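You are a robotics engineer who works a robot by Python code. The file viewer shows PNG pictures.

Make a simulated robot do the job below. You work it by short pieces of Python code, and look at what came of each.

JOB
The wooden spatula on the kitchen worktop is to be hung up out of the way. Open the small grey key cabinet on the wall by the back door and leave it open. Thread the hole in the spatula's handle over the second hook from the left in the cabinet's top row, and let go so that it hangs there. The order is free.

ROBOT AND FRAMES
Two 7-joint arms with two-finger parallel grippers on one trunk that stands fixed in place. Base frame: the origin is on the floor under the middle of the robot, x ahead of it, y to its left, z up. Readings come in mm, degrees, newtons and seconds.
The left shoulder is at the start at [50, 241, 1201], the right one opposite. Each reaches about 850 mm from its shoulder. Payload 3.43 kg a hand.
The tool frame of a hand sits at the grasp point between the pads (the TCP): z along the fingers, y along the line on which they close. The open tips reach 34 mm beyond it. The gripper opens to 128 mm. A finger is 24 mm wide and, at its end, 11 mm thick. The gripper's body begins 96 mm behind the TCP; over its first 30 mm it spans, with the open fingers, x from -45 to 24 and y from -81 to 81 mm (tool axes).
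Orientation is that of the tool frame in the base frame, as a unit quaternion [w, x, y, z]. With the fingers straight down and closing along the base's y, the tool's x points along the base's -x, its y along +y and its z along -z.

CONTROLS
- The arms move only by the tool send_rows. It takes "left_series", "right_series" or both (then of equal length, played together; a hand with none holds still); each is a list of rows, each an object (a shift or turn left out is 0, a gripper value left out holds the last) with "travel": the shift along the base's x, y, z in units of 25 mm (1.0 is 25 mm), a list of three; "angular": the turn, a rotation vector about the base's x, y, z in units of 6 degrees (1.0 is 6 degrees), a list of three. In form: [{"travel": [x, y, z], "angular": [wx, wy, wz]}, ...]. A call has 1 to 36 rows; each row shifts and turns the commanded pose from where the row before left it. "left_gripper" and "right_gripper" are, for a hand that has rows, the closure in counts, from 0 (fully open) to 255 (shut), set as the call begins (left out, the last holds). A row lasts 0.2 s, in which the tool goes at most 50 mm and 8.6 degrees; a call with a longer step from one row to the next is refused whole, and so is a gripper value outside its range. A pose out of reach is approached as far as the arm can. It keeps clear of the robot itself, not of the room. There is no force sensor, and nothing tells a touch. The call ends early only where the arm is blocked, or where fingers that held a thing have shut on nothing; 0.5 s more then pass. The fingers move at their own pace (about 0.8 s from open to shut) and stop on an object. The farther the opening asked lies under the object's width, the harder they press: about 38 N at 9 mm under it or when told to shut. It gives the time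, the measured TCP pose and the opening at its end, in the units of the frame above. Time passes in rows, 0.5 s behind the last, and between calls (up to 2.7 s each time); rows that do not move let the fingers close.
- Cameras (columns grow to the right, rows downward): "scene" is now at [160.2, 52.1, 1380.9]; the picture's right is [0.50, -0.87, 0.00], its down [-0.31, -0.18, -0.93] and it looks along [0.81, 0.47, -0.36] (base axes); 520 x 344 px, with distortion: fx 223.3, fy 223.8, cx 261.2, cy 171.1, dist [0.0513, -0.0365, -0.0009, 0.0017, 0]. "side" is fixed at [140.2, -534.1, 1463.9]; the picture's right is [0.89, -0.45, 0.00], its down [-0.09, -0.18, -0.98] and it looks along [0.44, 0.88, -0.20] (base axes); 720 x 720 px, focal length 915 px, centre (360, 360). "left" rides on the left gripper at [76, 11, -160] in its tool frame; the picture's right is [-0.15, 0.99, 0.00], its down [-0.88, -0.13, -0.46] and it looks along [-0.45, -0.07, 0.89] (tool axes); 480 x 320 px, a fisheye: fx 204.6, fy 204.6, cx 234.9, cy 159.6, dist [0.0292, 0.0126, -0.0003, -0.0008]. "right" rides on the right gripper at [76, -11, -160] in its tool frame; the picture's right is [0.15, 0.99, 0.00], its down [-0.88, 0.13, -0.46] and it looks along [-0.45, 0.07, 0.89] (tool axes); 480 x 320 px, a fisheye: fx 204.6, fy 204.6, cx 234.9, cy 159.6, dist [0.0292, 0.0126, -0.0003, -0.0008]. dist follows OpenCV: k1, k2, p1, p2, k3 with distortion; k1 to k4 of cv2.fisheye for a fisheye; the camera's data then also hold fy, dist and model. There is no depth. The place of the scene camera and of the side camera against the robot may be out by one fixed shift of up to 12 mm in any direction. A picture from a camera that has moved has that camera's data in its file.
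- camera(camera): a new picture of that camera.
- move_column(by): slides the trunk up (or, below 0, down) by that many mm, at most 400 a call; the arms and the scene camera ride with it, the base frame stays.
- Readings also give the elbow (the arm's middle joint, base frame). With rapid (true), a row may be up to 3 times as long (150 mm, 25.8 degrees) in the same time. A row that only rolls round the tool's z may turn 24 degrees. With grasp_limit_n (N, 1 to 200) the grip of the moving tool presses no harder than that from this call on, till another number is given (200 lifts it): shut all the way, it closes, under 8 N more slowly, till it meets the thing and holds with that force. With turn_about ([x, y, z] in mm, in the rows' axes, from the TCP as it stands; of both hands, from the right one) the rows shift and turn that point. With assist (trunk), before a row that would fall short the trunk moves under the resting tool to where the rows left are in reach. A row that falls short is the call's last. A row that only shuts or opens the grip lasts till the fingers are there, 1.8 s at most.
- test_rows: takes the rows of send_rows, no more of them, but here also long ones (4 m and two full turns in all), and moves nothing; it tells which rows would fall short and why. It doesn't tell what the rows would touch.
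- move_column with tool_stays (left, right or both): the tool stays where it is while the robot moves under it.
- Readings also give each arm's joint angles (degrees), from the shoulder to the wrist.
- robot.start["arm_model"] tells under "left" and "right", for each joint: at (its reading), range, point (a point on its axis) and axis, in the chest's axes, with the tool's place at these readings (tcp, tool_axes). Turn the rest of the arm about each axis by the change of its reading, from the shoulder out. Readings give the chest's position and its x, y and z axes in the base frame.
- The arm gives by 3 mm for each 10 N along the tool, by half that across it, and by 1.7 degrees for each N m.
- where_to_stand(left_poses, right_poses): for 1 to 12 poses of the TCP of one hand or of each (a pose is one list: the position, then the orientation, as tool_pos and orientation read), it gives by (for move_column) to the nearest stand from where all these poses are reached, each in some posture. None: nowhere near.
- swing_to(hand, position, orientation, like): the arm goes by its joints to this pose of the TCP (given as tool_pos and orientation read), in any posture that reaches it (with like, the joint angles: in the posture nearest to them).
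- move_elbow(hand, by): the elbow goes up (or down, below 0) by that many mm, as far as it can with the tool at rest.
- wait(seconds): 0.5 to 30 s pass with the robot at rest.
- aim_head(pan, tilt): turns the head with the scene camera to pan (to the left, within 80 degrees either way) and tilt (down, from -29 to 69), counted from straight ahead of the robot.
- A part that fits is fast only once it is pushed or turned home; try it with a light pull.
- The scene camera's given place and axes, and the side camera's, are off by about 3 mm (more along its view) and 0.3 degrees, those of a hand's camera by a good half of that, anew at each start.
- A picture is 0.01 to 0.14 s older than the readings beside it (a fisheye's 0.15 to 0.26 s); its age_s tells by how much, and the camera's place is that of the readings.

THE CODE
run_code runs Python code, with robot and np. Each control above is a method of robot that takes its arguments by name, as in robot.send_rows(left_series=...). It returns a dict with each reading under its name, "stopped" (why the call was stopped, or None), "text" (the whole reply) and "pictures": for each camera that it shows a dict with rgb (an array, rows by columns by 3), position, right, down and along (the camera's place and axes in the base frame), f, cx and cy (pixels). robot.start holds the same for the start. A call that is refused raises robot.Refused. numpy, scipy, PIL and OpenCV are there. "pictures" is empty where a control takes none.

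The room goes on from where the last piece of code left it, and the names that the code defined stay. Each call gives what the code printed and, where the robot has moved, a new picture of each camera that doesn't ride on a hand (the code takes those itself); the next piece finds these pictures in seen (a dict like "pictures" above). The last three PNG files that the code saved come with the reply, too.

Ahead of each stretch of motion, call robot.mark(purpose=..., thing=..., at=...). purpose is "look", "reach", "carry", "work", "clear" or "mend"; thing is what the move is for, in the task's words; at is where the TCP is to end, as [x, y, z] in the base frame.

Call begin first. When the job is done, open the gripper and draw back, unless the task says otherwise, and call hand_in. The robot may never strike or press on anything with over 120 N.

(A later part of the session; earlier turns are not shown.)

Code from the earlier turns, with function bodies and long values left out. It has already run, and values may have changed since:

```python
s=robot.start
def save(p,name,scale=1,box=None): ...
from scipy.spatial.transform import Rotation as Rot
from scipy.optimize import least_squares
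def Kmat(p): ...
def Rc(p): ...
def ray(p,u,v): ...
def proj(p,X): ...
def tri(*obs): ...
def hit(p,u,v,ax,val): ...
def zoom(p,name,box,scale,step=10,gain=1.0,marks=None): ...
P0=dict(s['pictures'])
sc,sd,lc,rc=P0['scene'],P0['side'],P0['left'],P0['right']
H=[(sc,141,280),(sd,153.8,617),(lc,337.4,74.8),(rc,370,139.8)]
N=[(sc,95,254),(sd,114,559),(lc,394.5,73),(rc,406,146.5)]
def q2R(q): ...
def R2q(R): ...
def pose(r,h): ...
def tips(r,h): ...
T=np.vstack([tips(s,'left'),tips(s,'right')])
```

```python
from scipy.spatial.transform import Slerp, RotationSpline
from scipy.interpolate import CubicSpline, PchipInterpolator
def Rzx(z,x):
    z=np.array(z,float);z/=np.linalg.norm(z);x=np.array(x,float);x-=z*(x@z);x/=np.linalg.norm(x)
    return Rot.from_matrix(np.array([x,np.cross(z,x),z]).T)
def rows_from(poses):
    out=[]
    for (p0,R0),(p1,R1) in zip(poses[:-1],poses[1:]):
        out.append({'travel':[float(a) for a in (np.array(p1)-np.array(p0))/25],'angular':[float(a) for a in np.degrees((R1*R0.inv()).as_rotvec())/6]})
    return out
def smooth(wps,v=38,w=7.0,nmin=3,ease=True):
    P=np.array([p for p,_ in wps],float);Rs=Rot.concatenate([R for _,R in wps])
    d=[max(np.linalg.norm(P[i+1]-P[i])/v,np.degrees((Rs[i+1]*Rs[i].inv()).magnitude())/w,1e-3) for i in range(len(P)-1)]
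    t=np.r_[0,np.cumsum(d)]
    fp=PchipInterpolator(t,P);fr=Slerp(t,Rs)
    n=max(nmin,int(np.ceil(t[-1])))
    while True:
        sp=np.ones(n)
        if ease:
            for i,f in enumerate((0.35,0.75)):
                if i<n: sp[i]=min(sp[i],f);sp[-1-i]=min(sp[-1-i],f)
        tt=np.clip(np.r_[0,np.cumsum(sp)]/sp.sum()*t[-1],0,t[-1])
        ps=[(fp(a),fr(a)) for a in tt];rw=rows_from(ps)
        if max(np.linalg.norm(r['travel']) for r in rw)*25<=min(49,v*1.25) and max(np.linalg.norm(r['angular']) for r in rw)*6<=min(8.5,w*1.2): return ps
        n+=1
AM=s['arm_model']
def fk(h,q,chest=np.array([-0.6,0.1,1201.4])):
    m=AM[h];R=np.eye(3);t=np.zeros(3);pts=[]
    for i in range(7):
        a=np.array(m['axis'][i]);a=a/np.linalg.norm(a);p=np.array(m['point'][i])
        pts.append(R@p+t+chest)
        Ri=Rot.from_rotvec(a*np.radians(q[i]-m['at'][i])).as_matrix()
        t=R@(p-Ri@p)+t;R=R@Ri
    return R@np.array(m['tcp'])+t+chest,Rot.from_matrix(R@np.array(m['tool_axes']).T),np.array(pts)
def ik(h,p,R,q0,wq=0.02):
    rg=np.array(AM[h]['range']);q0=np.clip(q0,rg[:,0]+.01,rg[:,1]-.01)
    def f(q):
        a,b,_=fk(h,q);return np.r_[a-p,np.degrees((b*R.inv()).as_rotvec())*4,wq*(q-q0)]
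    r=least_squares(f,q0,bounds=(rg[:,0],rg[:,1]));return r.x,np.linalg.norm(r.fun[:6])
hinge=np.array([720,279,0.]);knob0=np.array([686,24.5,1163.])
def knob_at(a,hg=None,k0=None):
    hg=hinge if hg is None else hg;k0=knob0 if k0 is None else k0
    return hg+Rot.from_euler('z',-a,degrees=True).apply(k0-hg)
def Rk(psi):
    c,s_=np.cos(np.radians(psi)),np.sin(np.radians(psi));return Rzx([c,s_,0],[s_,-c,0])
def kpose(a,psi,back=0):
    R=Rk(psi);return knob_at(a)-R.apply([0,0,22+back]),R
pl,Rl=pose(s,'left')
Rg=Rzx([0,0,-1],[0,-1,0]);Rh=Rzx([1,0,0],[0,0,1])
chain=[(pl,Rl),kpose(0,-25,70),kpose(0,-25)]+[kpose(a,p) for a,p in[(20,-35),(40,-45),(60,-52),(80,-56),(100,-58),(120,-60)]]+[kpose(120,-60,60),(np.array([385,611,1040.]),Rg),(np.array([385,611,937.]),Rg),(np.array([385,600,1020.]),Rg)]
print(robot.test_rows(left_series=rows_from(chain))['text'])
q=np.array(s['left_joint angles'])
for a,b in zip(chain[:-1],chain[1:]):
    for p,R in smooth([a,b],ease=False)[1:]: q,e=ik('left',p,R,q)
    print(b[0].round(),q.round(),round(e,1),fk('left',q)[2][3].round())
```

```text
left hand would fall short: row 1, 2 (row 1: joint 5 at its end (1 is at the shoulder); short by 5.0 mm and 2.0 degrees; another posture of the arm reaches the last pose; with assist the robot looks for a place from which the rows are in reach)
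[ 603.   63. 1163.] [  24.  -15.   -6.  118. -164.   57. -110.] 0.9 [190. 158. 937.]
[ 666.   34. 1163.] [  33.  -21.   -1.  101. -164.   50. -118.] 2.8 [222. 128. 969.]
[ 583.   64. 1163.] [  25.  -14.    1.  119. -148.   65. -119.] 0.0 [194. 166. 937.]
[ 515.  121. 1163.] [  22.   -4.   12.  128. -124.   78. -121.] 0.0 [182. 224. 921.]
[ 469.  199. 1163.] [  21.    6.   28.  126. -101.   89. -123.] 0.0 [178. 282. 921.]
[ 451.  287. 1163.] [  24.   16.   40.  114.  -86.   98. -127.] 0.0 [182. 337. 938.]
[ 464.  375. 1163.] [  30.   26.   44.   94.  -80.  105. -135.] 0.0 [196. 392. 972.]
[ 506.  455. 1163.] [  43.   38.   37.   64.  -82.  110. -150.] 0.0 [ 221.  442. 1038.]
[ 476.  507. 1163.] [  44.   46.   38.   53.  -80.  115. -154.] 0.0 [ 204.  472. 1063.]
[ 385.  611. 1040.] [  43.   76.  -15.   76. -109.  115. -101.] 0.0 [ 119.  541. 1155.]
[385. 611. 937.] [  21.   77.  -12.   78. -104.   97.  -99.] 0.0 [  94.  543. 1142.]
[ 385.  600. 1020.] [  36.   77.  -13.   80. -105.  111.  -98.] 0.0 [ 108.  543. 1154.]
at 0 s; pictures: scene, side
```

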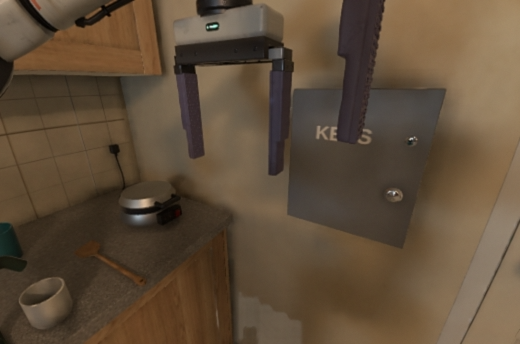

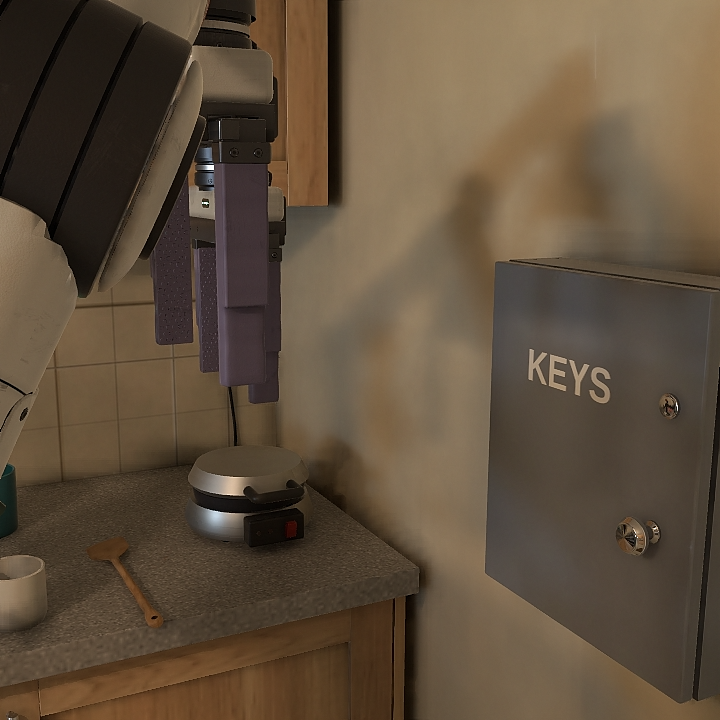

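```python
def ik3(h,p,R,q0,j3,chest=np.array([-0.6,0.1,1201.4])):
    def f(q):
        a,b,_=fk(h,q,chest);return np.r_[a-p,np.degrees((b*R.inv()).as_rotvec())*4,q[2]-j3]
    r=least_squares(f,q0);return r.x,np.linalg.norm(r.fun[:6])
q0=np.array(s['left_joint angles'])
flip=Rot.from_euler('z',180,degrees=True)
for name,(p,R) in [('preknob',kpose(0,-25,90)),('hang',(np.array([745,195,1250.]),Rh)),('grasp',(np.array([385,611,937.]),Rg))]:
    for j3 in (-90,-70,-50,-30,-10):
        q,e=ik3('left',p,R,np.array([50,20,j3,100,10,-50,40.]),j3)
        print(name,j3,q.round(),round(e,1),fk('left',q)[2][3].round())
for j3 in(-70,-40):
    q,e=ik3('left',*kpose(0,-25,90),np.array([50,20,j3,100,10,-50,40.]),j3)
    for t in np.linspace(0,1,9):
        a,b,c=fk('left',q0+(q-q0)*t);print(round(t,2),a.round(),b.apply([0,0,1]).round(2),c[3].round(),c[5].round())
```

```text
preknob -90 [ 83.  47. -90. 122. 172.  50.   2.] 0.0 [ 273.  456. 1175.]
preknob -70 [ 66.  45. -70. 122.  -4. -48. 166.] 0.0 [ 264.  448. 1112.]
preknob -50 [ 49.  38. -50. 122.   2. -48. 145.] 0.0 [ 249.  419. 1043.]
preknob -30 [ 33.  22. -30. 122.   9. -50. 117.] 0.0 [225. 347. 968.]
preknob -10 [ 23.  -7. -10. 122.  16. -57.  79.] 0.0 [188. 200. 926.]
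hang -90 [ 96.  38. -90.  89.   8. -51. -95.] 0.0 [ 305.  415. 1228.]
hang -70 [  82.   36.  -70.   89.    5.  -52. -109.] 0.0 [ 310.  407. 1173.]
hang -50 [  70.   30.  -50.   89.    2.  -53. -125.] 0.0 [ 314.  381. 1117.]
hang -30 [ 59.  18. -30.  89.  -2. -53. 216.] 0.0 [ 314.  329. 1064.]
hang -10 [ 53.   2. -10.  89.  -6. -52. 193.] 0.0 [ 309.  246. 1031.]
grasp -90 [ 85.  86. -90.  78.  91. -85.  82.] 0.0 [  92.  549. 1198.]
grasp -70 [ 67.  86. -70.  78.  89. -87.  82.] 0.0 [  91.  549. 1191.]
grasp -50 [ 49.  85. -50.  78.  87. -88.  82.] 0.0 [  91.  549. 1182.]
grasp -30 [ 33.  82. -30.  78.  83. -91.  82.] 0.0 [  91.  547. 1168.]
grasp -10 [ 21.  76. -10.  78.  75. -98.  80.] 0.0 [  95.  542. 1137.]
0.0 [ 405.  241. 1316.] [ 0. -0. -1.] [ 201.  412. 1412.] [ 405.  241. 1552.]
0.12 [ 437.  147. 1267.] [ 0.01 -0.32 -0.95] [ 232.  416. 1382.] [ 434.  222. 1491.]
0.25 [ 448.   59. 1246.] [-0.01 -0.62 -0.78] [ 257.  421. 1347.] [ 450.  206. 1431.]
0.38 [ 454.   -8. 1250.] [-0.01 -0.85 -0.52] [ 276.  425. 1309.] [ 455.  193. 1373.]
0.5 [ 469.  -47. 1267.] [ 0.07 -0.97 -0.22] [ 287.  430. 1268.] [ 451.  183. 1320.]
0.62 [ 498.  -53. 1279.] [ 0.25 -0.97  0.03] [ 292.  434. 1227.] [ 439.  176. 1271.]
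0.75 [ 536.  -30. 1270.] [ 0.49 -0.85  0.17] [ 289.  439. 1187.] [ 420.  172. 1229.]
0.88 [ 570.   14. 1231.] [ 0.73 -0.66  0.16] [ 279.  443. 1148.] [ 397.  170. 1193.]
1.0 [ 584.   72. 1163.] [ 0.91 -0.42  0.  ] [ 264.  448. 1112.] [ 371.  172. 1163.]
0.0 [ 405.  241. 1316.] [ 0. -0. -1.] [ 201.  412. 1412.] [ 405.  241. 1552.]
0.12 [ 428.  123. 1264.] [-0.03 -0.34 -0.94] [ 244.  408. 1376.] [ 436.  204. 1486.]
0.25 [ 420.   16. 1250.] [-0.13 -0.67 -0.73] [ 280.  405. 1331.] [ 451.  175. 1422.]
0.38 [ 410.  -59. 1272.] [-0.18 -0.9  -0.39] [ 304.  402. 1279.] [ 453.  155. 1363.]
0.5 [ 420.  -92. 1311.] [-0.11 -0.99 -0.  ] [ 316.  399. 1222.] [ 445.  142. 1311.]
0.62 [ 460.  -85. 1337.] [ 0.12 -0.95  0.3 ] [ 316.  396. 1163.] [ 432.  139. 1267.]
0.75 [ 517.  -46. 1325.] [ 0.44 -0.8   0.41] [ 302.  394. 1106.] [ 414.  143. 1228.]
0.88 [ 567.   10. 1264.] [ 0.73 -0.61  0.3 ] [ 276.  392. 1052.] [ 394.  155. 1194.]
1.0 [ 584.   72. 1163.] [ 0.91 -0.42 -0.  ] [ 238.  391. 1005.] [ 371.  172. 1163.]
at 0 s; pictures: none, as the robot has not moved
```

```python
def tilt(R,a): return R*Rot.from_euler('y',-a,degrees=True)
print(tilt(Rh,15).apply([0,0,1]),tilt(Rg,15).apply([0,0,1]))
for psi0 in (-30,-35,-40):
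  for tl in (15,):
    chain=[(pl,Rl),kpose(0,psi0,60),kpose(0,psi0)]+[kpose(a,p) for a,p in[(20,psi0-5),(40,-45),(60,-50),(80,-53),(100,-55),(115,-55)]]+[kpose(115,-55,60),(np.array([385,620,1030.]),tilt(Rg,tl)),(np.array([385,648,938.]),tilt(Rg,tl)),(np.array([385,640,1000.]),tilt(Rg,tl))]
    print(psi0,robot.test_rows(left_series=rows_from(chain))['text'])
print('potato',hit(rc,398,62,2,1000),hit(rc,398,62,2,950),'base',hit(rc,380,66,2,900))
print('mug',tri((lc,376,20),(rc,411,111),(sc,42,291)))
print('teal',tri((rc,459,131),(sd,-8,466)),hit(rc,445,127,2,900))
print('handle',tri((lc,395,12),(rc,428,116),(sc,24,266)))
print('waffle handle',tri((lc,392,150),(sc,169,200),(sd,279,493)))
zoom(rc,'a.png',(340,20,480,160),7,10,1.6)
```

```text
[ 0.96592583  0.         -0.25881905] [ 0.          0.25881905 -0.96592583]
-30 left hand would fall short: row 10, 11, 12 (row 10: joint 2, 5 at its end (1 is at the shoulder); short by 61.0 mm and 34.0 degrees; another posture of the arm reaches the last pose; with assist the robot looks for a place from which the rows are in reach)
-35 left hand would fall short: row 10, 11, 12 (row 10: joint 2, 5 at its end (1 is at the shoulder); short by 61.0 mm and 34.0 degrees; another posture of the arm reaches the last pose; with assist the robot looks for a place from which the rows are in reach)
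-40 left hand would fall short: row 10, 11, 12 (row 10: joint 2, 5 at its end (1 is at the shoulder); short by 61.0 mm and 34.0 degrees; another posture of the arm reaches the last pose; with assist the robot looks for a place from which the rows are in reach)
potato [ 100.3  480.6 1000. ] [ 88.5 525.2 950. ] base [118.9 490.7 900. ]
mug (array([233. , 642.9, 965.1]), [0.4, 0.9, 0.6])
teal (array([ 232.5,  909. , 1034.3]), [5.3, 5.3]) [ 239.4 1004.4  900. ]
handle (array([ 224.1,  643.3, 1044.2]), [2.2, 4.8, 4.0])
waffle handle (array([621.5, 711.5, 987.9]), [6.8, 3.4, 5.5])
at 0 s; pictures: scene, side, a.png
```

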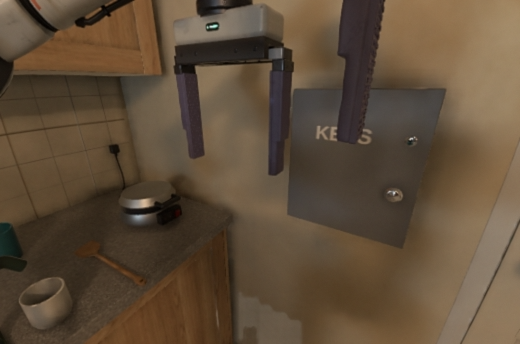

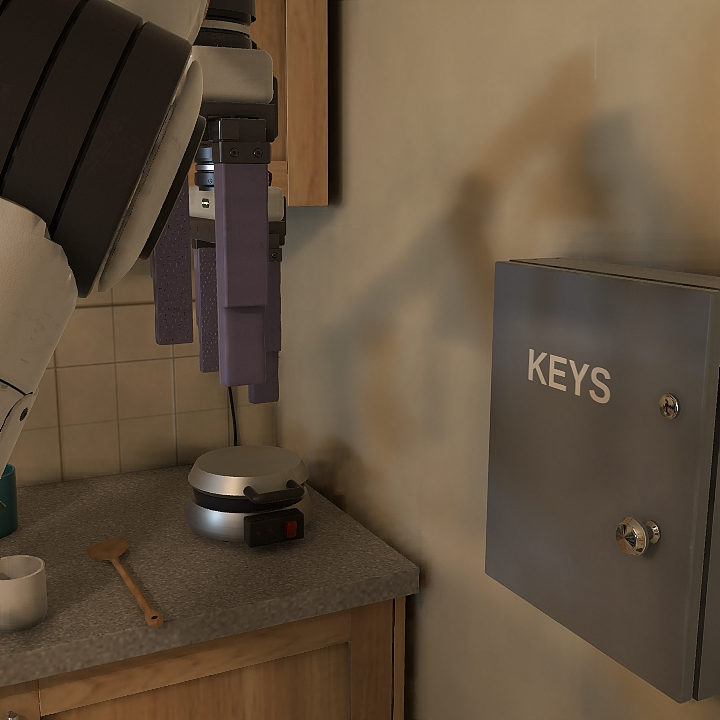

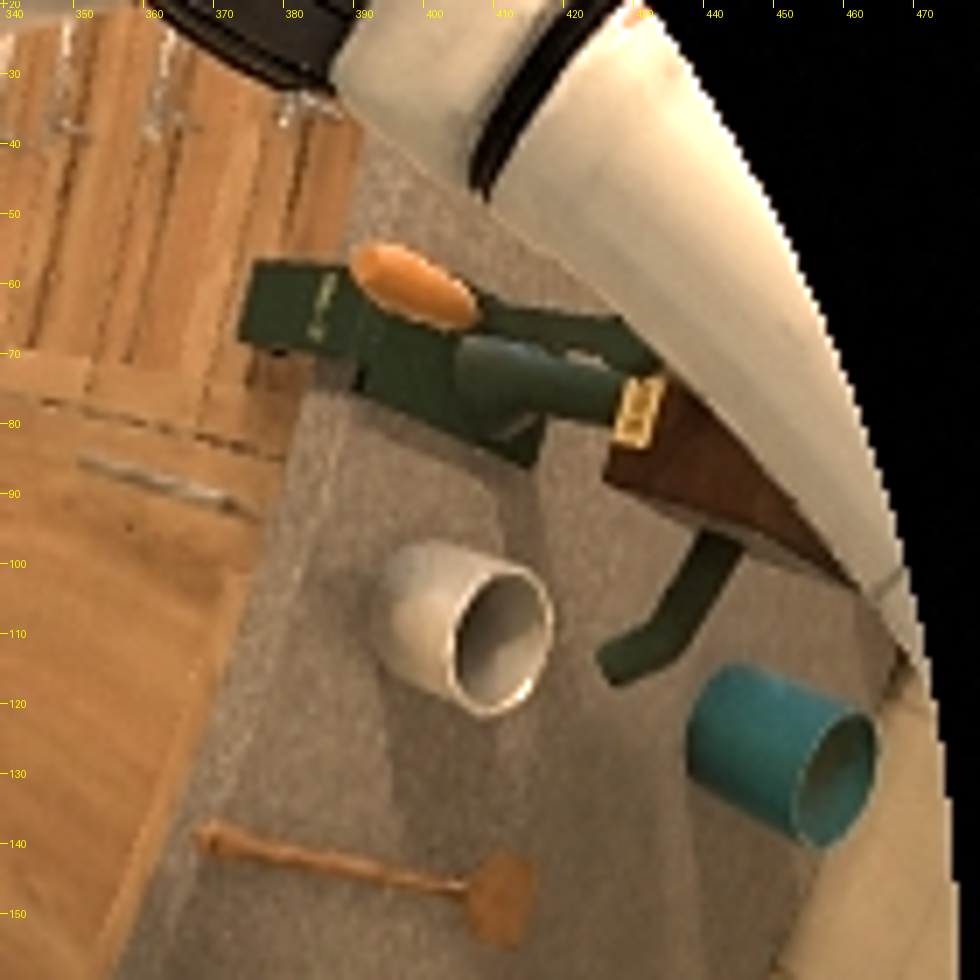

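```python
robot.mark(purpose='look',thing='things on the worktop beside the wooden spatula',at=[float(a) for a in pl])
r=robot.aim_head(pan=72,tilt=24);print(r['text'])
sc2=robot.camera(camera='scene')['pictures']['scene']
print({a:b for a,b in sc2.items() if a!='rgb'})
zoom(sc2,'a.png',(0,0,520,344),3,20,1.7)
```

```text
t: 1.5
left_tool_pos: [405.0, 241.3, 1314.4]
left_orientation: [0.0, 0.0, 1.0, -0.001]
left_finger_gap: 127.9
left_joint angles: [145.7, 36.9, -108.1, 78.1, -49.7, 115.2, -136.8]
left_elbow: [201.1, 412.6, 1410.7]
right_tool_pos: [304.6, 5.1, 1388.6]
right_orientation: [0.0, 0.0, 1.0, 0.001]
right_finger_gap: 128.0
right_joint angles: [155.1, 1.8, -101.6, 58.5, -27.5, 115.2, -115.2]
right_elbow: [181.4, -230.7, 1479.7]
trunk travel left (down, up): [-372.0, 29.0]
chest position: [-0.6, 0.1, 1201.4]
chest axes: [[1.0, 0.0, 0.0], [0.0, 1.0, 0.0], [0.0, 0.0, 1.0]]
head pan, tilt: [72.0, 23.9]
{'position': array([ 101.8,   98.3, 1375.9]), 'right': array([ 0.9513, -0.3082,  0.    ]), 'down': array([-0.125 , -0.3857, -0.9141]), 'along': array([ 0.2817,  0.8696, -0.4055]), 'f': 223.3, 'cx': 261.2, 'cy': 171.1, 'fy': 223.8, 'dist': array([ 0.0513, -0.0365, -0.0009,  0.0017,  0.    ]), 'model': 'radial', 'age_s': 0.112}
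at 1 s; pictures: scene, side, a.png
```

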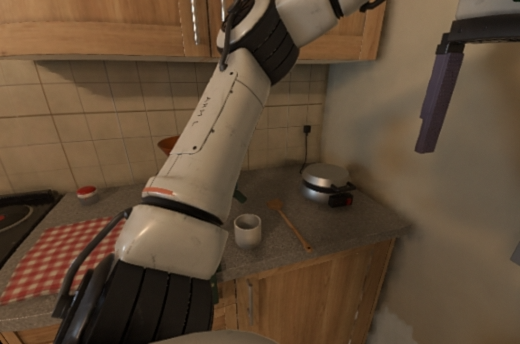

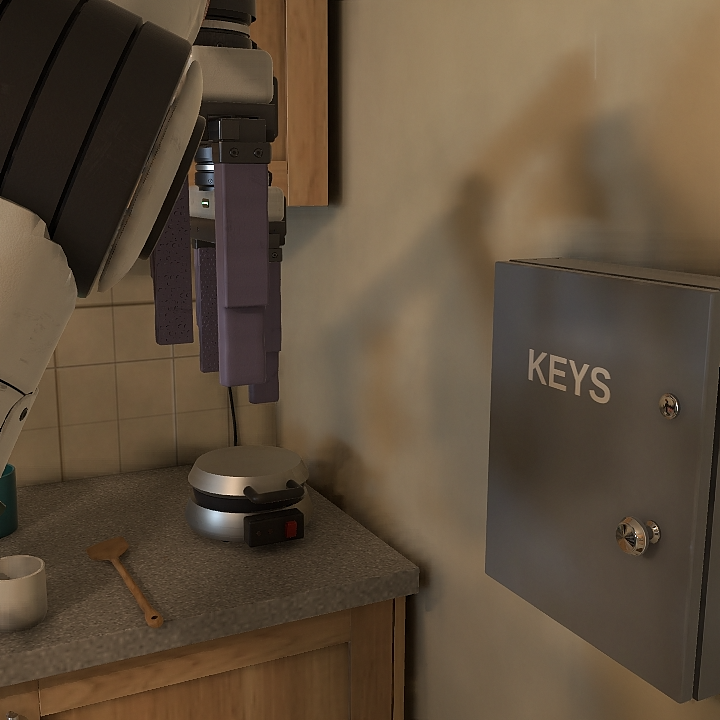

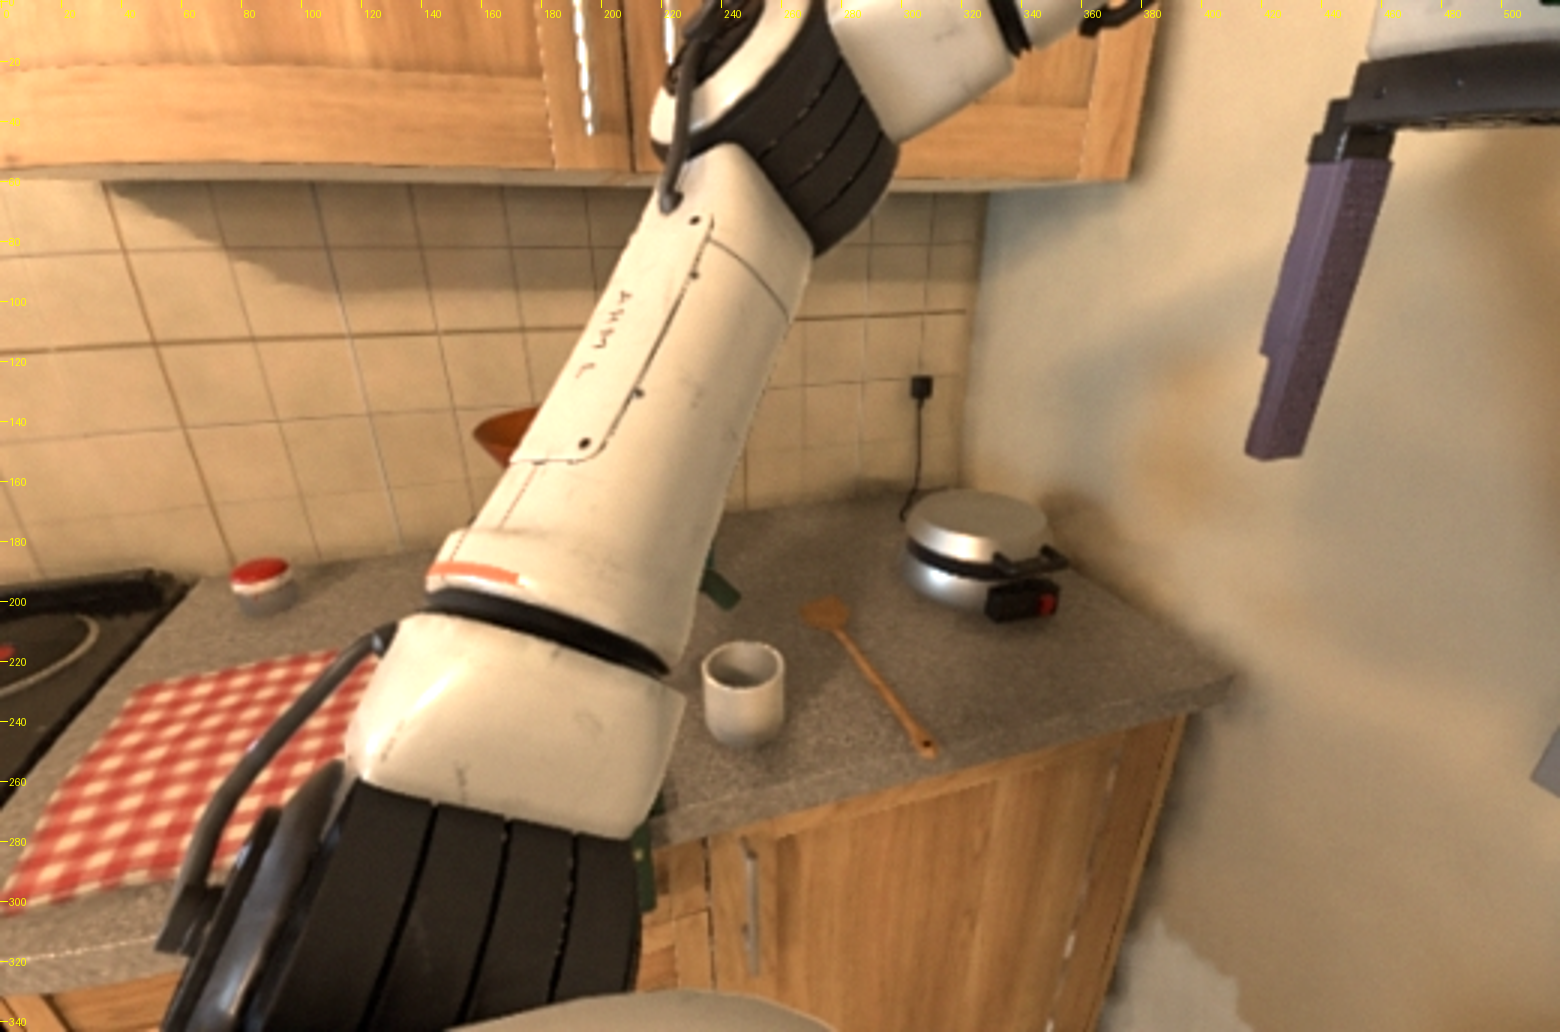

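```python
print('hopper',hit(sc2,158,144,1,640),hit(rc,462,104,1,700))
def Rp(psi,pitch):
    c,s_=np.cos(np.radians(pitch)),np.sin(np.radians(pitch))
    return Rot.from_euler('z',psi,degrees=True)*Rzx([c,0,-s_],[-s_,0,-c])
hinge=np.array([716,278,0.])
def kposeA(a,psi,pitch,back=0):
    R=Rp(psi,pitch);return knob_at(a)-R.apply([-2,0,22+back]),R
for pitch in (40,50,60):
    chain=[(pl,Rl),kposeA(0,0,pitch,60),kposeA(0,0,pitch)]+[kposeA(a,-a*0.9,pitch) for a in(20,40,60,80,95,110)]+[kposeA(110,-99,pitch,50),(np.array([385,610,1030.]),tilt(Rg,10)),(np.array([385,630,938.]),tilt(Rg,10)),(np.array([380,620,1000.]),tilt(Rg,10)),(np.array([330,380,1050.]),tilt(Rg,10)),(np.array([400,200,1100.]),tilt(Rg,10)),(np.array([650,195,1220.]),tilt(Rh,10)),(np.array([740,195,1220.]),tilt(Rh,10))]
    r=robot.test_rows(left_series=rows_from(chain));print(pitch,r['text'],list(r.keys()))
    q=np.array(s['left_joint angles'])
    if pitch==50:
      for a,b in zip(chain[:-1],chain[1:]):
        for p,R in smooth([a,b],ease=False)[1:]: q,e=ik('left',p,R,q)
        print(b[0].round(),q.round(),round(e,1),fk('left',q)[2][3].round(),fk('left',q)[2][5].round())
```

```text
hopper [  30.2  640.  1224.3] [ 144.1  700.  1128. ]
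40 left hand would fall short: row 5, 6, 7, 8, 9, 10 (row 5: joint 7 at its end (1 is at the shoulder); short by 35.0 mm and 7.0 degrees; another posture of the arm reaches the last pose; with assist the robot looks for a place from which the rows are in reach) ['stopped', 'text', 'left hand would fall short', 'pictures']
50 left hand would fall short: row 5, 6, 7, 8, 9, 10 (row 5: joint 7 at its end (1 is at the shoulder); short by 26.0 mm and 5.0 degrees; another posture of the arm reaches the last pose; with assist the robot looks for a place from which the rows are in reach) ['stopped', 'text', 'left hand would fall short', 'pictures']
[ 632.   24. 1225.] [ 130.    7. -114.   70.  -81.   68. -119.] 0.0 [ 293.  259. 1394.] [ 480.   25. 1405.]
[ 670.   24. 1179.] [ 123.    4. -116.   63.  -84.   63. -121.] 0.0 [ 314.  245. 1363.] [ 519.   25. 1359.]
[ 586.   55. 1179.] [ 130.   24. -114.   94.  -86.   56. -127.] 0.0 [ 277.  352. 1381.] [ 442.  102. 1359.]
[ 517.  112. 1179.] [ 131.   46. -111.  110.  -79.   54. -151.] 0.0 [ 227.  451. 1347.] [ 395.  202. 1359.]
[ 472.  190. 1179.] [  70.   49.  -30.  115.  -90.   97. -172.] 19.2 [ 253.  470. 1146.] [ 370.  298. 1363.]
[ 456.  278. 1179.] [  63.   46.   -9.  114.  -82.  115. -172.] 104.0 [ 252.  462. 1119.] [ 344.  355. 1385.]
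[ 465.  346. 1179.] [  62.   51.   -6.  111.  -75.  115. -172.] 178.6 [ 232.  481. 1125.] [ 339.  391. 1392.]
[ 491.  408. 1179.] [  60.   53.   -3.  105.  -70.  115. -172.] 258.5 [ 223.  487. 1125.] [ 348.  430. 1393.]
[ 496.  440. 1217.] [  63.   54.   -1.   99.  -68.  115. -172.] 271.0 [ 220.  492. 1136.] [ 344.  468. 1409.]
[ 385.  610. 1030.] [ 151.   30.  147.   86.  -18.   48. -122.] 0.0 [ 190.  407. 1424.] [ 385.  569. 1262.]
[385. 630. 938.] [ 136.   34.  147.   83.   -8.   37. -130.] 0.0 [ 235.  424. 1372.] [ 385.  589. 1170.]
[ 380.  620. 1000.] [ 145.   29.  143.   86.   -8.   43. -130.] 0.0 [ 214.  403. 1410.] [ 380.  579. 1232.]
[ 330.  380. 1050.] [ 157.  -17.  147.  127.   27.   40. -136.] 0.0 [ 180.  159. 1471.] [ 330.  339. 1282.]
[ 400.  200. 1100.] [ 148.  -23.  147.   97.   38.   78. -125.] 98.5 [ 219.  130. 1437.] [ 457.  287. 1343.]
[ 650.  195. 1220.] [ 141.  -23.  147.  105.  143.   57. -119.] 76.4 [ 244.  130. 1417.] [ 443.  301. 1269.]
[ 740.  195. 1220.] [ 131.  -23.  147.   82.  146.   37. -113.] 46.2 [ 279.  130. 1378.] [ 532.  253. 1271.]
60 left hand would fall short: row 5, 6, 7, 8, 9, 10 (row 5: joint 7 at its end (1 is at the shoulder); short by 17.0 mm and 4.0 degrees; another posture of the arm reaches the last pose; with assist the robot looks for a place from which the rows are in reach) ['stopped', 'text', 'left hand would fall short', 'pictures']
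at 1 s; pictures: scene, side
```

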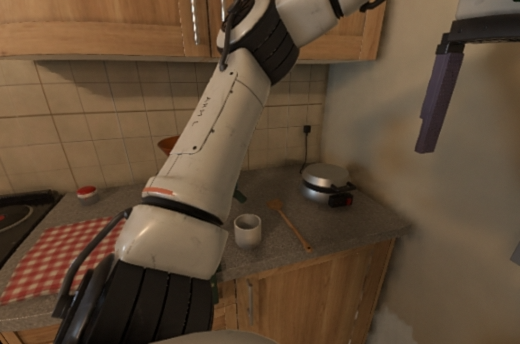

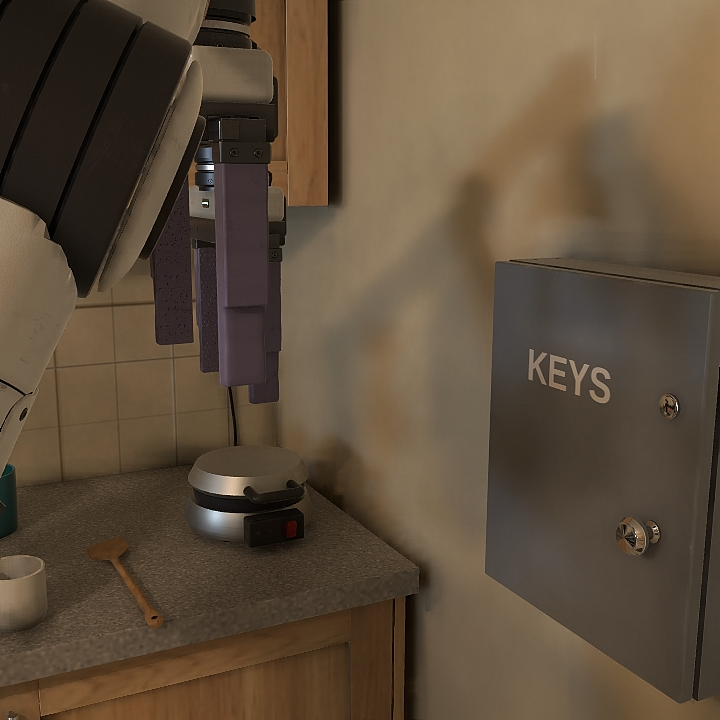

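```python
def Rp(psi,pitch):
    c,s_=np.cos(np.radians(pitch)),np.sin(np.radians(pitch))
    return Rot.from_euler('z',psi,degrees=True)*Rzx([c,0,-s_],[s_,0,c])
def kposeA(a,psi,pitch,back=0):
    R=Rp(psi,pitch);return knob_at(a)-R.apply([1,0,22+back]),R
def rollz(R,a): return R*Rot.from_euler('z',a,degrees=True)
for pitch in (30,38,45):
    pk,Rk_=kposeA(0,0,pitch,60)
    intro=[(pl+(pk-pl)*t,rollz(Rp(0,90+(pitch-90)*t),180*(1-t))) for t in (1/3,2/3)]
    chain=[(pl,Rl)]+intro+[(pk,Rk_),kposeA(0,0,pitch)]+[kposeA(a,-a,pitch) for a in(20,40,60,80,95,110)]+[kposeA(110,-110,pitch+10,40),(np.array([385,610,1030.]),tilt(Rg,10)),(np.array([385,630,938.]),tilt(Rg,10)),(np.array([380,620,1000.]),tilt(Rg,10)),(np.array([330,380,1050.]),tilt(Rg,10)),(np.array([400,200,1100.]),tilt(Rg,10)),(np.array([650,195,1220.]),tilt(Rh,10)),(np.array([740,195,1220.]),tilt(Rh,10))]
    r=robot.test_rows(left_series=rows_from(chain));print(pitch,r['text'])
    q=np.array(s['left_joint angles'])
    if pitch==38:
      for a,b in zip(chain[:-1],chain[1:]):
        for p,R in smooth([a,b],ease=False)[1:]: q,e=ik('left',p,R,q)
        print(b[0].round(),q.round(),round(e,1),fk('left',q)[2][3].round(),fk('left',q)[2][5].round(),(b[0]+b[1].apply([76,11,-160])).round())
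```

```text
30 left hand would fall short: row 10, 11, 12 (row 10: joint 6 at its end (1 is at the shoulder); short by 38.0 mm and 9.0 degrees; another posture of the arm reaches the last pose; with assist the robot looks for a place from which the rows are in reach)
38 left hand would fall short: row 10, 11, 12 (row 10: joint 6 at its end (1 is at the shoulder); short by 29.0 mm and 7.0 degrees; another posture of the arm reaches the last pose; with assist the robot looks for a place from which the rows are in reach)
[ 477.  169. 1280.] [ 149.   29. -118.   86.  -54.   89.  -73.] 0.0 [ 201.  377. 1436.] [ 407.  169. 1506.] [ 384.  109. 1419.]
[ 549.   97. 1247.] [ 151.   16. -130.   90.  -61.   62.   -3.] 0.0 [ 206.  313. 1460.] [ 415.   97. 1441.] [ 481.   26. 1394.]
[ 621.   24. 1213.] [ 152.   -7. -146.   87.  -69.   35.   78.] 0.0 [ 209.  193. 1463.] [ 435.   25. 1358.] [ 541.   14. 1371.]
[ 668.   24. 1176.] [ 141.   -7. -147.   78.  -75.   35.   78.] 0.0 [ 256.  191. 1428.] [ 482.   25. 1321.] [ 589.   14. 1334.]
[ 584.   56. 1176.] [ 152.   11. -147.  106.  -93.   19.   78.] 0.0 [ 207.  289. 1465.] [ 410.  120. 1321.] [ 506.   73. 1334.]
[ 516.  115. 1176.] [ 151.   44. -140.  119.  -76.   23.   26.] 0.0 [ 176.  448. 1395.] [ 374.  234. 1321.] [ 449.  157. 1334.]
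[ 472.  193. 1176.] [ 140.   70. -126.  113.  -48.   47.  -29.] 0.0 [ 136.  527. 1288.] [ 379.  354. 1321.] [ 423.  256. 1334.]
[ 458.  281. 1176.] [ 133.   72. -122.   92.  -31.   75.  -65.] 0.0 [ 137.  532. 1269.] [ 426.  464. 1321.] [ 433.  357. 1334.]
[ 468.  348. 1176.] [ 124.   62. -120.   65.  -24.   99.  -88.] 0.0 [ 187.  508. 1281.] [ 484.  533. 1321.] [ 464.  428. 1334.]
[ 494.  410. 1176.] [ 123.   45. -147.   37.   -7.  115. -117.] 28.8 [ 248.  455. 1309.] [ 525.  572. 1322.] [ 511.  488. 1334.]
[ 502.  433. 1208.] [ 128.   43. -147.   34.  -16.  115. -118.] 35.2 [ 245.  445. 1331.] [ 516.  564. 1381.] [ 509.  484. 1378.]
[ 385.  610. 1030.] [ 152.   83. -147.   86.  -94.   95.  -91.] 0.0 [  86.  548. 1235.] [ 385.  569. 1262.] [ 374.  507. 1174.]
[385. 630. 938.] [ 136.   84. -147.   83.  -94.   79.  -92.] 0.0 [  91.  548. 1221.] [ 385.  589. 1170.] [ 374.  527. 1082.]
[ 380.  620. 1000.] [ 144.   86. -142.   86.  -97.   92.  -92.] 0.0 [  81.  550. 1218.] [ 380.  579. 1232.] [ 369.  517. 1144.]
[ 330.  380. 1050.] [ 148.   77. -135.  127.  -81.   99.  -45.] 0.0 [ 107.  540. 1265.] [ 330.  339. 1282.] [ 319.  277. 1194.]
[ 400.  200. 1100.] [ 136.   36. -121.  110.  -61.   87.  -29.] 0.0 [ 240.  409. 1381.] [ 400.  159. 1332.] [ 389.   97. 1244.]
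[ 650.  195. 1220.] [ 117.   45. -112.  112. -157.   61.   94.] 0.0 [ 259.  448. 1301.] [ 418.  195. 1261.] [ 506.  184. 1323.]
[ 740.  195. 1220.] [ 112.   35. -112.   89. -155.   48.   91.] 0.0 [ 296.  406. 1295.] [ 508.  195. 1261.] [ 596.  184. 1323.]
45 left hand would fall short: row 10, 11 (row 10: joint 6 at its end (1 is at the shoulder); short by 19.0 mm and 4.0 degrees; another posture of the arm reaches the last pose; with assist the robot looks for a place from which the rows are in reach)
at 1 s; pictures: scene, side
```

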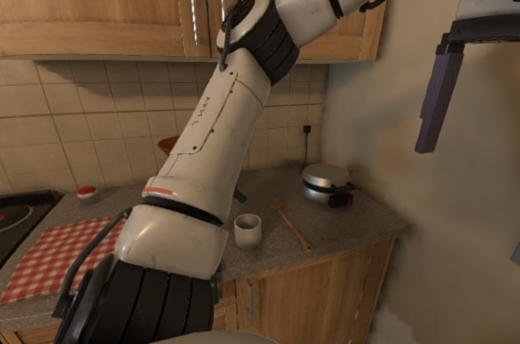

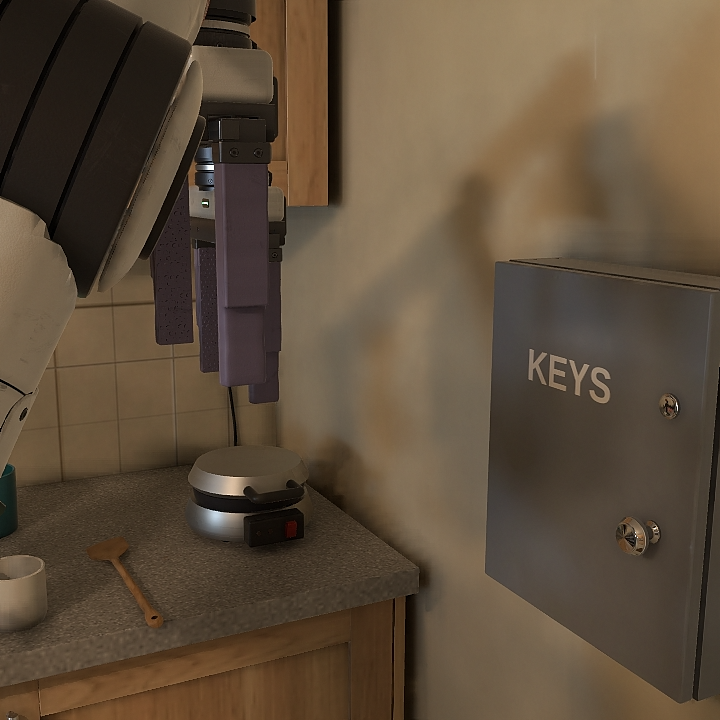

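```python
SH=np.array([49.4,241.3,1201.4]);RG=np.array(AM['left']['range'])
def elbow_pt(w,sw,sh=SH):
    L1,L2=310.8,300.6;d=np.linalg.norm(w-sh);u=(w-sh)/d;a=(L1**2-L2**2+d*d)/(2*d);rr=np.sqrt(max(L1**2-a*a,0))
    dn=np.array([0,0,-1.]);dn-=u*(dn@u);dn/=np.linalg.norm(dn);out=np.cross(u,dn)
    return sh+a*u+rr*(np.cos(np.radians(sw))*dn+np.sin(np.radians(sw))*out)
def wrap(a): return (a+180)%360-180
def ik_sw(p,R,sw,dz=0,sgn=1):
    ch=np.array([-0.6,0.1,1201.4+dz]);sh=SH+[0,0,dz];w=p-R.apply([0,0,236]);e=elbow_pt(w,sw,sh);v=(e-sh)/310.8
    j1=np.degrees(np.arctan2(v[0],-v[2]));j2=np.degrees(np.arcsin(np.clip(v[1],-1,1)))
    j4=np.degrees(np.arccos(np.clip(v@(w-e)/np.linalg.norm(w-e),-1,1)))
    j3=min(range(-180,180,15),key=lambda j:np.linalg.norm(fk('left',[j1,j2,j,j4,0,0,0],ch)[2][5]-w))
    j6=sgn*np.degrees(np.arccos(np.clip(R.apply([0,0,1])@(w-e)/np.linalg.norm(w-e),-1,1)))
    j5=min(range(-180,180,15),key=lambda j:np.linalg.norm(fk('left',[j1,j2,j3,j4,j,j6,0],ch)[0]-p))
    j7=min(range(-180,180,30),key=lambda j:(fk('left',[j1,j2,j3,j4,j5,j6,j],ch)[1]*R.inv()).magnitude())
    def f(q):
        a,b,c=fk('left',q,ch);return np.r_[a-p,np.degrees((b*R.inv()).as_rotvec())*4,.3*(c[3]-e)]
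    q=wrap(least_squares(f,[j1,j2,j3,j4,j5,j6,j7],max_nfev=12).x)
    return q,e,bool(np.all(q>=RG[:,0])&np.all(q<=RG[:,1]))
for tl in (15,30):
    R=tilt(Rg,tl);p=np.array([385,640,909.])-R.apply([0,0,27])
    for sw in range(-30,181,20):
        q,e,ok=ik_sw(p,R,sw);print(tl,sw,q.round(),e.round(),ok)
for tl in (15,30):
    R=tilt(Rh,tl);p=np.array([770,195,1215.])-R.apply([0,0,27])
    for sw in range(-50,181,25):
        q,e,ok=ik_sw(p,R,sw);print('hang',tl,sw,q.round(),e.round(),ok)
```

```text
15 -30 [  49.   14.   53.   86.  138.  109. -161.] [ 280.  333. 1014.] True
15 -10 [  38.   23.   41.   86.  157.  116. -149.] [234. 376. 991.] False
15 10 [  29.   34.   31.   86.  179.  119. -133.] [187. 424. 991.] False
15 30 [  22.   46.   21.   86. -159.  117. -118.] [ 144.  471. 1014.] False
15 50 [  16.   59.   11.   86. -140.  110. -105.] [ 110.  510. 1057.] True
15 70 [  13.   73.   -2.   86. -123.   99.  -96.] [  90.  537. 1116.] True
15 90 [  41.   85.  -45.   86. -108.   87.  -90.] [  86.  549. 1182.] True
15 110 [ 151.   79. -168.   86.  -94.   73.  -87.] [  98.  545. 1248.] False
15 130 [153.  65. 174.  86. -79.  59. -88.] [ 125.  524. 1306.] False
15 150 [148.  52. 164.  86. -61.  46. -94.] [ 164.  490. 1349.] False
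15 170 [ 141.   40.  154.   86.  -36.   36. -107.] [ 209.  446. 1372.] False
30 -30 [  43.    4.   51.   97.  132.   96. -160.] [268. 278. 984.] True
30 -10 [  32.   14.   39.   97.  147.  106. -148.] [221. 330. 958.] True
30 10 [  24.   27.   28.   97.  165.  112. -134.] [175. 389. 958.] False
30 30 [  17.   40.   19.   97. -176.  114. -117.] [134. 446. 984.] False
30 50 [  11.   54.    9.   97. -157.  110. -101.] [ 104.  496. 1031.] True
30 70 [  10.   69.   -3.   97. -140.  102.  -88.] [  88.  531. 1095.] True
30 90 [  32.   83.  -38.   97. -126.   91.  -77.] [  89.  548. 1168.] True
30 110 [ 141.   79. -161.   97. -114.   78.  -70.] [ 105.  544. 1241.] False
30 130 [ 149.   64.  179.   97. -102.   63.  -65.] [ 136.  521. 1305.] False
30 150 [145.  50. 168.  97. -90.  48. -63.] [ 177.  481. 1352.] False
30 170 [140.  36. 158.  97. -75.  33. -66.] [ 224.  428. 1378.] False
hang 15 -50 [ 69. -36.  39.  85. 153.  59. -33.] [ 296.   69. 1122.] False
hang 15 -25 [ 60. -21.  16.  85. 163.  65. -15.] [ 311.  134. 1072.] True
hang 15 0 [ 58.  -5.  -3.  85. 174.  68.   4.] [ 322.  214. 1054.] False
hang 15 25 [  61.   11.  -22.   85. -174.   69.   22.] [ 327.  295. 1072.] False
hang 15 50 [  71.   25.  -44.   85. -163.   65.   40.] [ 325.  362. 1122.] True
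hang 15 75 [  87.   34.  -71.   85. -154.   59.   58.] [ 316.  401. 1194.] True
hang 15 100 [ 107.   36. -101.   85. -146.   50.   77.] [ 302.  406. 1276.] True
hang 15 125 [ 125.   29. -129.   85. -142.   40.   96.] [ 286.  376. 1352.] True
hang 15 150 [ 136.   16. -152.   85. -143.   29.  120.] [ 270.  316. 1407.] False
hang 15 175 [ 141.   -0. -172.   85. -158.   20.  156.] [ 258.  237. 1432.] False
hang 30 -50 [ 81. -32.  43.  72. 140.  72. -25.] [ 319.   90. 1174.] False
hang 30 -25 [ 73. -19.  19.  72. 157.  80. -11.] [ 337.  145. 1133.] True
hang 30 0 [ 71.  -5.  -2.  72. 175.  83.   3.] [ 348.  213. 1118.] False
hang 30 25 [  74.    9.  -22.   72. -166.   82.   18.] [ 350.  283. 1133.] False
hang 30 50 [  82.   21.  -45.   72. -149.   76.   32.] [ 343.  340. 1174.] True
hang 30 75 [  96.   29.  -71.   72. -133.   67.   44.] [ 328.  374. 1235.] True
hang 30 100 [ 112.   30. -100.   72. -117.   55.   54.] [ 309.  379. 1303.] True
hang 30 125 [ 127.   24. -127.   72. -102.   41.   61.] [ 288.  354. 1366.] True
hang 30 150 [ 137.   13. -151.   72.  -83.   26.   62.] [ 269.  303. 1412.] False
hang 30 175 [ 142.   -0. -172.   72.  -42.   12.   41.] [ 257.  236. 1433.] False
at 1 s; pictures: none, as the robot has not moved
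```

```python
for n,uv,ax,v in [('plate fr',(391,76),2,905),('plate br',(415,86),2,905),('col base',(407,73),2,910),('clamp',(374,68),1,535),('clamp',(376,57),1,535),('body corner',(426,88),1,595),('label',(431,78),1,595),('body r',(445,96),1,643),('body r',(461,103),1,690),('crank low',(407,64),1,575),('crank up',(431,69),1,575),('handle tip',(390,58),2,960)]:
    print(n,hit(rc,*uv,ax,v))
for dz in (-150,-300):
  for tl in (0,20):
    R=tilt(Rg,tl);p=np.array([385,630,909.])-R.apply([0,0,27])
    for sw in (100,120,140,160):
        q,e,ok=ik_sw(p,R,sw,dz);print(dz,tl,sw,q.round(),e.round(),ok)
for dz in (0,):
  for tl in (0,20,35):
    R=tilt(Rg,tl);p=np.array([385,630,909.])-R.apply([0,0,27])
    for sw in (-60,-40,-20,0,20,40):
        q,e,ok=ik_sw(p,R,sw,dz,-1);print(dz,tl,sw,q.round(),e.round(),ok)
zoom(lc,'a.png',(330,0,470,70),8,10,1.8)
```

```text
plate fr [137.8 548.7 905. ]
plate br [133.8 688.5 905. ]
col base [102.1 619.9 910. ]
clamp [120.5 535.  806.9]
clamp [ 73.9 535.  802.7]
body corner [ 143.4  595.  1042.2]
label [ 107.6  595.  1051.1]
body r [ 144.3  643.  1091.1]
body r [ 143.3  690.  1129. ]
crank low [ 78.8 575.  944.2]
crank up [  83.5  575.  1058.1]
handle tip [ 90.3 477.7 960. ]
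-150 0 100 [ 160.   72. -160.   68.  -74.   95. -105.] [ 102.  535. 1139.] False
-150 0 120 [ 164.   62.  179.   68.  -58.   85. -110.] [ 108.  514. 1188.] False
-150 0 140 [ 162.   51.  165.   68.  -40.   76. -117.] [ 128.  484. 1228.] False
-150 0 160 [ 156.   40.  152.   68.  -21.   71. -127.] [ 159.  449. 1254.] False
-150 20 100 [ 170.   73. -167.   90.  -94.   93.  -88.] [  85.  537. 1139.] False
-150 20 120 [172.  60. 176.  90. -80.  79. -89.] [  90.  510. 1203.] False
-150 20 140 [169.  46. 164.  90. -64.  65. -93.] [ 110.  468. 1255.] False
-150 20 160 [ 162.   33.  154.   90.  -45.   54. -103.] [ 145.  418. 1289.] False
-300 0 100 [ 154.   57. -147.   44.  -70.  112. -115.] [ 144.  495. 1054.] False
-300 0 120 [ 158.   50. -170.   44.  -53.  105. -119.] [ 143.  477. 1082.] False
-300 0 140 [ 158.   43.  172.   44.  -35.  100. -125.] [ 151.  454. 1104.] False
-300 0 160 [ 156.   36.  155.   44.  -18.   97. -132.] [ 168.  429. 1119.] False
-300 20 100 [ 167.   60. -154.   72.  -85.  105.  -99.] [ 104.  505. 1056.] False
-300 20 120 [ 172.   49. -175.   72.  -69.   94. -102.] [  97.  473. 1103.] False
-300 20 140 [ 171.   37.  169.   72.  -53.   83. -108.] [ 105.  432. 1141.] False
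-300 20 160 [ 167.   26.  155.   72.  -35.   75. -117.] [ 127.  386. 1165.] False
0 0 -60 [  69.   16.   73.   73.  -63. -105.    8.] [ 326.  343. 1104.] True
0 0 -40 [  58.   20.   60.   73.  -45. -115.   16.] [ 297.  365. 1060.] True
0 0 -20 [  48.   27.   48.   73.  -24. -121.   27.] [ 258.  397. 1031.] False
0 0 0 [  39.   36.   36.   73.    0. -124.   41.] [ 215.  433. 1021.] False
0 0 20 [  31.   46.   25.   73.   24. -121.   55.] [ 173.  470. 1031.] False
0 0 40 [  25.   57.   14.   73.   45. -115.   66.] [ 136.  504. 1060.] True
0 20 -60 [ 65.  -1.  72.  92. -67. -87.   6.] [ 333.  255. 1076.] True
0 20 -40 [  52.    5.   58.   92.  -53. -100.   14.] [ 299.  286. 1021.] True
0 20 -20 [  41.   14.   46.   92.  -36. -110.   25.] [255. 330. 985.] True
0 20 0 [  31.   25.   35.   92.  -17. -117.   39.] [207. 382. 973.] False
0 20 20 [  23.   37.   25.   92.    5. -118.   55.] [161. 435. 985.] False
0 20 40 [  16.   50.   15.   92.   25. -114.   71.] [ 122.  484. 1021.] True
0 35 -60 [ 60. -12.  71. 101. -68. -71.  10.] [ 318.  195. 1052.] True
0 35 -40 [ 46.  -5.  56. 101. -57. -85.  17.] [280. 229. 994.] True
0 35 -20 [ 34.   5.  43. 101. -44. -97.  27.] [236. 280. 956.] True
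0 35 0 [  25.   17.   32.  101.  -29. -107.   40.] [190. 341. 943.] True
0 35 20 [  18.   30.   21.  101.  -12. -112.   56.] [148. 404. 956.] True
0 35 40 [  12.   45.   12.  101.    7. -113.   72.] [115. 463. 994.] True
at 1 s; pictures: a.png
```

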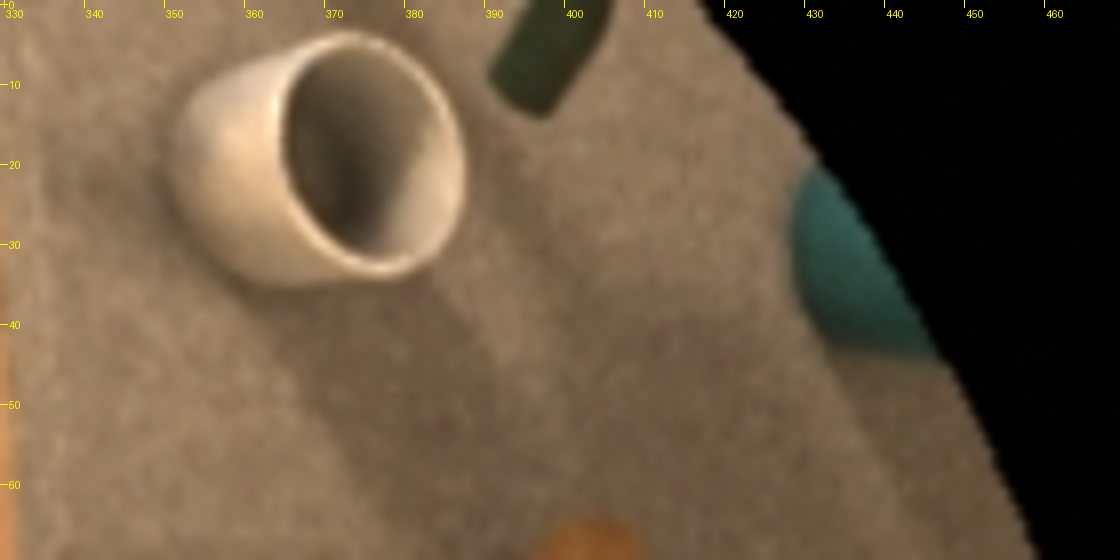

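```python
def hand_pts(p,R,g=128):
    a=[[x,y,z] for x in(-12,12) for y in(-g/2-15,g/2+15) for z in(34,0,-40,-80)]+[[x,y,z] for x in(-45,24) for y in(-81,-40,0,40,81) for z in(-96,-130,-160)]+[[100,11+y,z] for y in(-25,25) for z in(-150,-200)]
    return p+R.apply(a)
def seg_pts(a,b,n=8): return a+(b-a)*np.linspace(0,1,n)[:,None]
pr,Rr=pose(s,'right');RH=hand_pts(pr,Rr)
from scipy.spatial.distance import cdist
def dseg(p,a,b):
    t=np.clip((p-a)@(b-a)/((b-a)@(b-a)),0,1);return np.linalg.norm(p-a-t*(b-a))
def swing_eval(qa,qb):
    pa,pb=fk('left',qa)[0],fk('left',qb)[0];dev=0;cl=1e9;xm=0;zm=1e9
    for t in np.linspace(0,1,21):
        a,b,c=fk('left',qa+(qb-qa)*t);hp=hand_pts(a,b)
        dev=max(dev,dseg(a,pa,pb));xm=max(xm,hp[:,0].max());zm=min(zm,a[2])
        cl=min(cl,cdist(hp,RH).min(),cdist(seg_pts(c[3],c[5]),RH).min()-50)
    return round(dev),round(cl),round(xm),round(zm)
for psi,back in((-25,70),(-35,70)):
  for sw in (0,15,30,45,60,75):
    p,R=kpose(0,psi,back);R=R*flip
    q,e,ok=ik_sw(p,R,sw,0,-1);print(psi,sw,p.round(),q.round(),e.round(),ok,swing_eval(q0,q))
for tl in (15,25):
  for dz in (0,-100):
    R=tilt(Rh,tl);p=np.array([770,190,1215.])-R.apply([0,0,27])
    for sw in (-30,-20,-10):
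        q,e,ok=ik_sw(p,R,sw,dz,-1);print('hang',tl,dz,sw,q.round(),e.round(),ok)
```

```text
-25 0 [ 603.   63. 1163.] [ 26.  -6. -12. 118.  15. -55. -99.] [201. 206. 932.] True (391, 10, 661, 1163)
-25 15 [ 603.   63. 1163.] [ 29.   6. -20. 118.  13. -52. -83.] [216. 269. 941.] True (350, 8, 659, 1163)
-25 30 [ 603.   63. 1163.] [ 34.  18. -29. 118.  10. -49. -66.] [233. 328. 966.] True (309, 11, 656, 1163)
-25 45 [ 603.   63. 1163.] [ 42.  28. -40. 118.   6. -47. -49.] [ 249.  377. 1005.] True (268, 22, 654, 1163)
-25 60 [ 603.   63. 1163.] [ 53.  37. -54. 118.   1. -47. -31.] [ 263.  415. 1057.] True (227, 36, 652, 1163)
-25 75 [ 603.   63. 1163.] [ 68.  43. -72. 118.  -4. -47. -13.] [ 275.  438. 1117.] True (189, 48, 650, 1163)
-35 0 [ 611.   77. 1163.] [  29.   -2.   -4.  113.   37.  -58. -112.] [217. 228. 940.] True (387, 8, 684, 1163)
-35 15 [ 611.   77. 1163.] [ 31.  10. -13. 113.  38. -50. -99.] [222. 291. 948.] True (349, 12, 680, 1163)
-35 30 [ 611.   77. 1163.] [ 34.  22. -22. 113.  36. -42. -85.] [229. 349. 972.] True (310, 16, 675, 1163)
-35 45 [ 611.   77. 1163.] [ 41.  33. -34. 113.  31. -35. -68.] [ 237.  399. 1011.] True (270, 36, 668, 1163)
-35 60 [ 611.   77. 1163.] [ 51.  42. -49. 113.  21. -30. -47.] [ 246.  437. 1061.] True (227, 51, 660, 1163)
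-35 75 [ 611.   77. 1163.] [ 66.  48. -68. 113.   6. -27. -21.] [ 253.  461. 1119.] True (181, 63, 652, 1163)
hang 15 0 -30 [ 61. -25.  20.  85. -20. -64. 162.] [ 307.  117. 1080.] False
hang 15 0 -20 [ 59. -19.  12.  85. -15. -66. 169.] [ 313.  146. 1066.] True
hang 15 0 -10 [ 58. -12.   4.  85. -11. -67. 177.] [ 318.  178. 1058.] False
hang 15 -100 -30 [ 77. -24.  23.  77. -24. -70. 164.] [ 333.  123. 1054.] False
hang 15 -100 -20 [ 75. -18.  14.  77. -18. -73. 170.] [ 340.  150. 1042.] True
hang 15 -100 -10 [ 74. -12.   6.  77. -12. -74. 177.] [ 346.  178. 1035.] False
hang 25 0 -30 [ 69. -24.  22.  78. -25. -74. 165.] [ 325.  124. 1118.] False
hang 25 0 -20 [ 67. -18.  14.  78. -18. -76. 171.] [ 331.  151. 1106.] True
hang 25 0 -10 [ 66. -12.   5.  78. -12. -78. 177.] [ 336.  180. 1098.] False
hang 25 -100 -30 [ 86. -21.  26.  66. -28. -79. 167.] [ 342.  136. 1100.] True
hang 25 -100 -20 [ 84. -17.  16.  66. -21. -81. 172.] [ 349.  158. 1090.] False
hang 25 -100 -10 [ 83. -11.   8.  66. -13. -82. 178.] [ 354.  183. 1084.] False
at 1 s; pictures: none, as the robot has not moved
```

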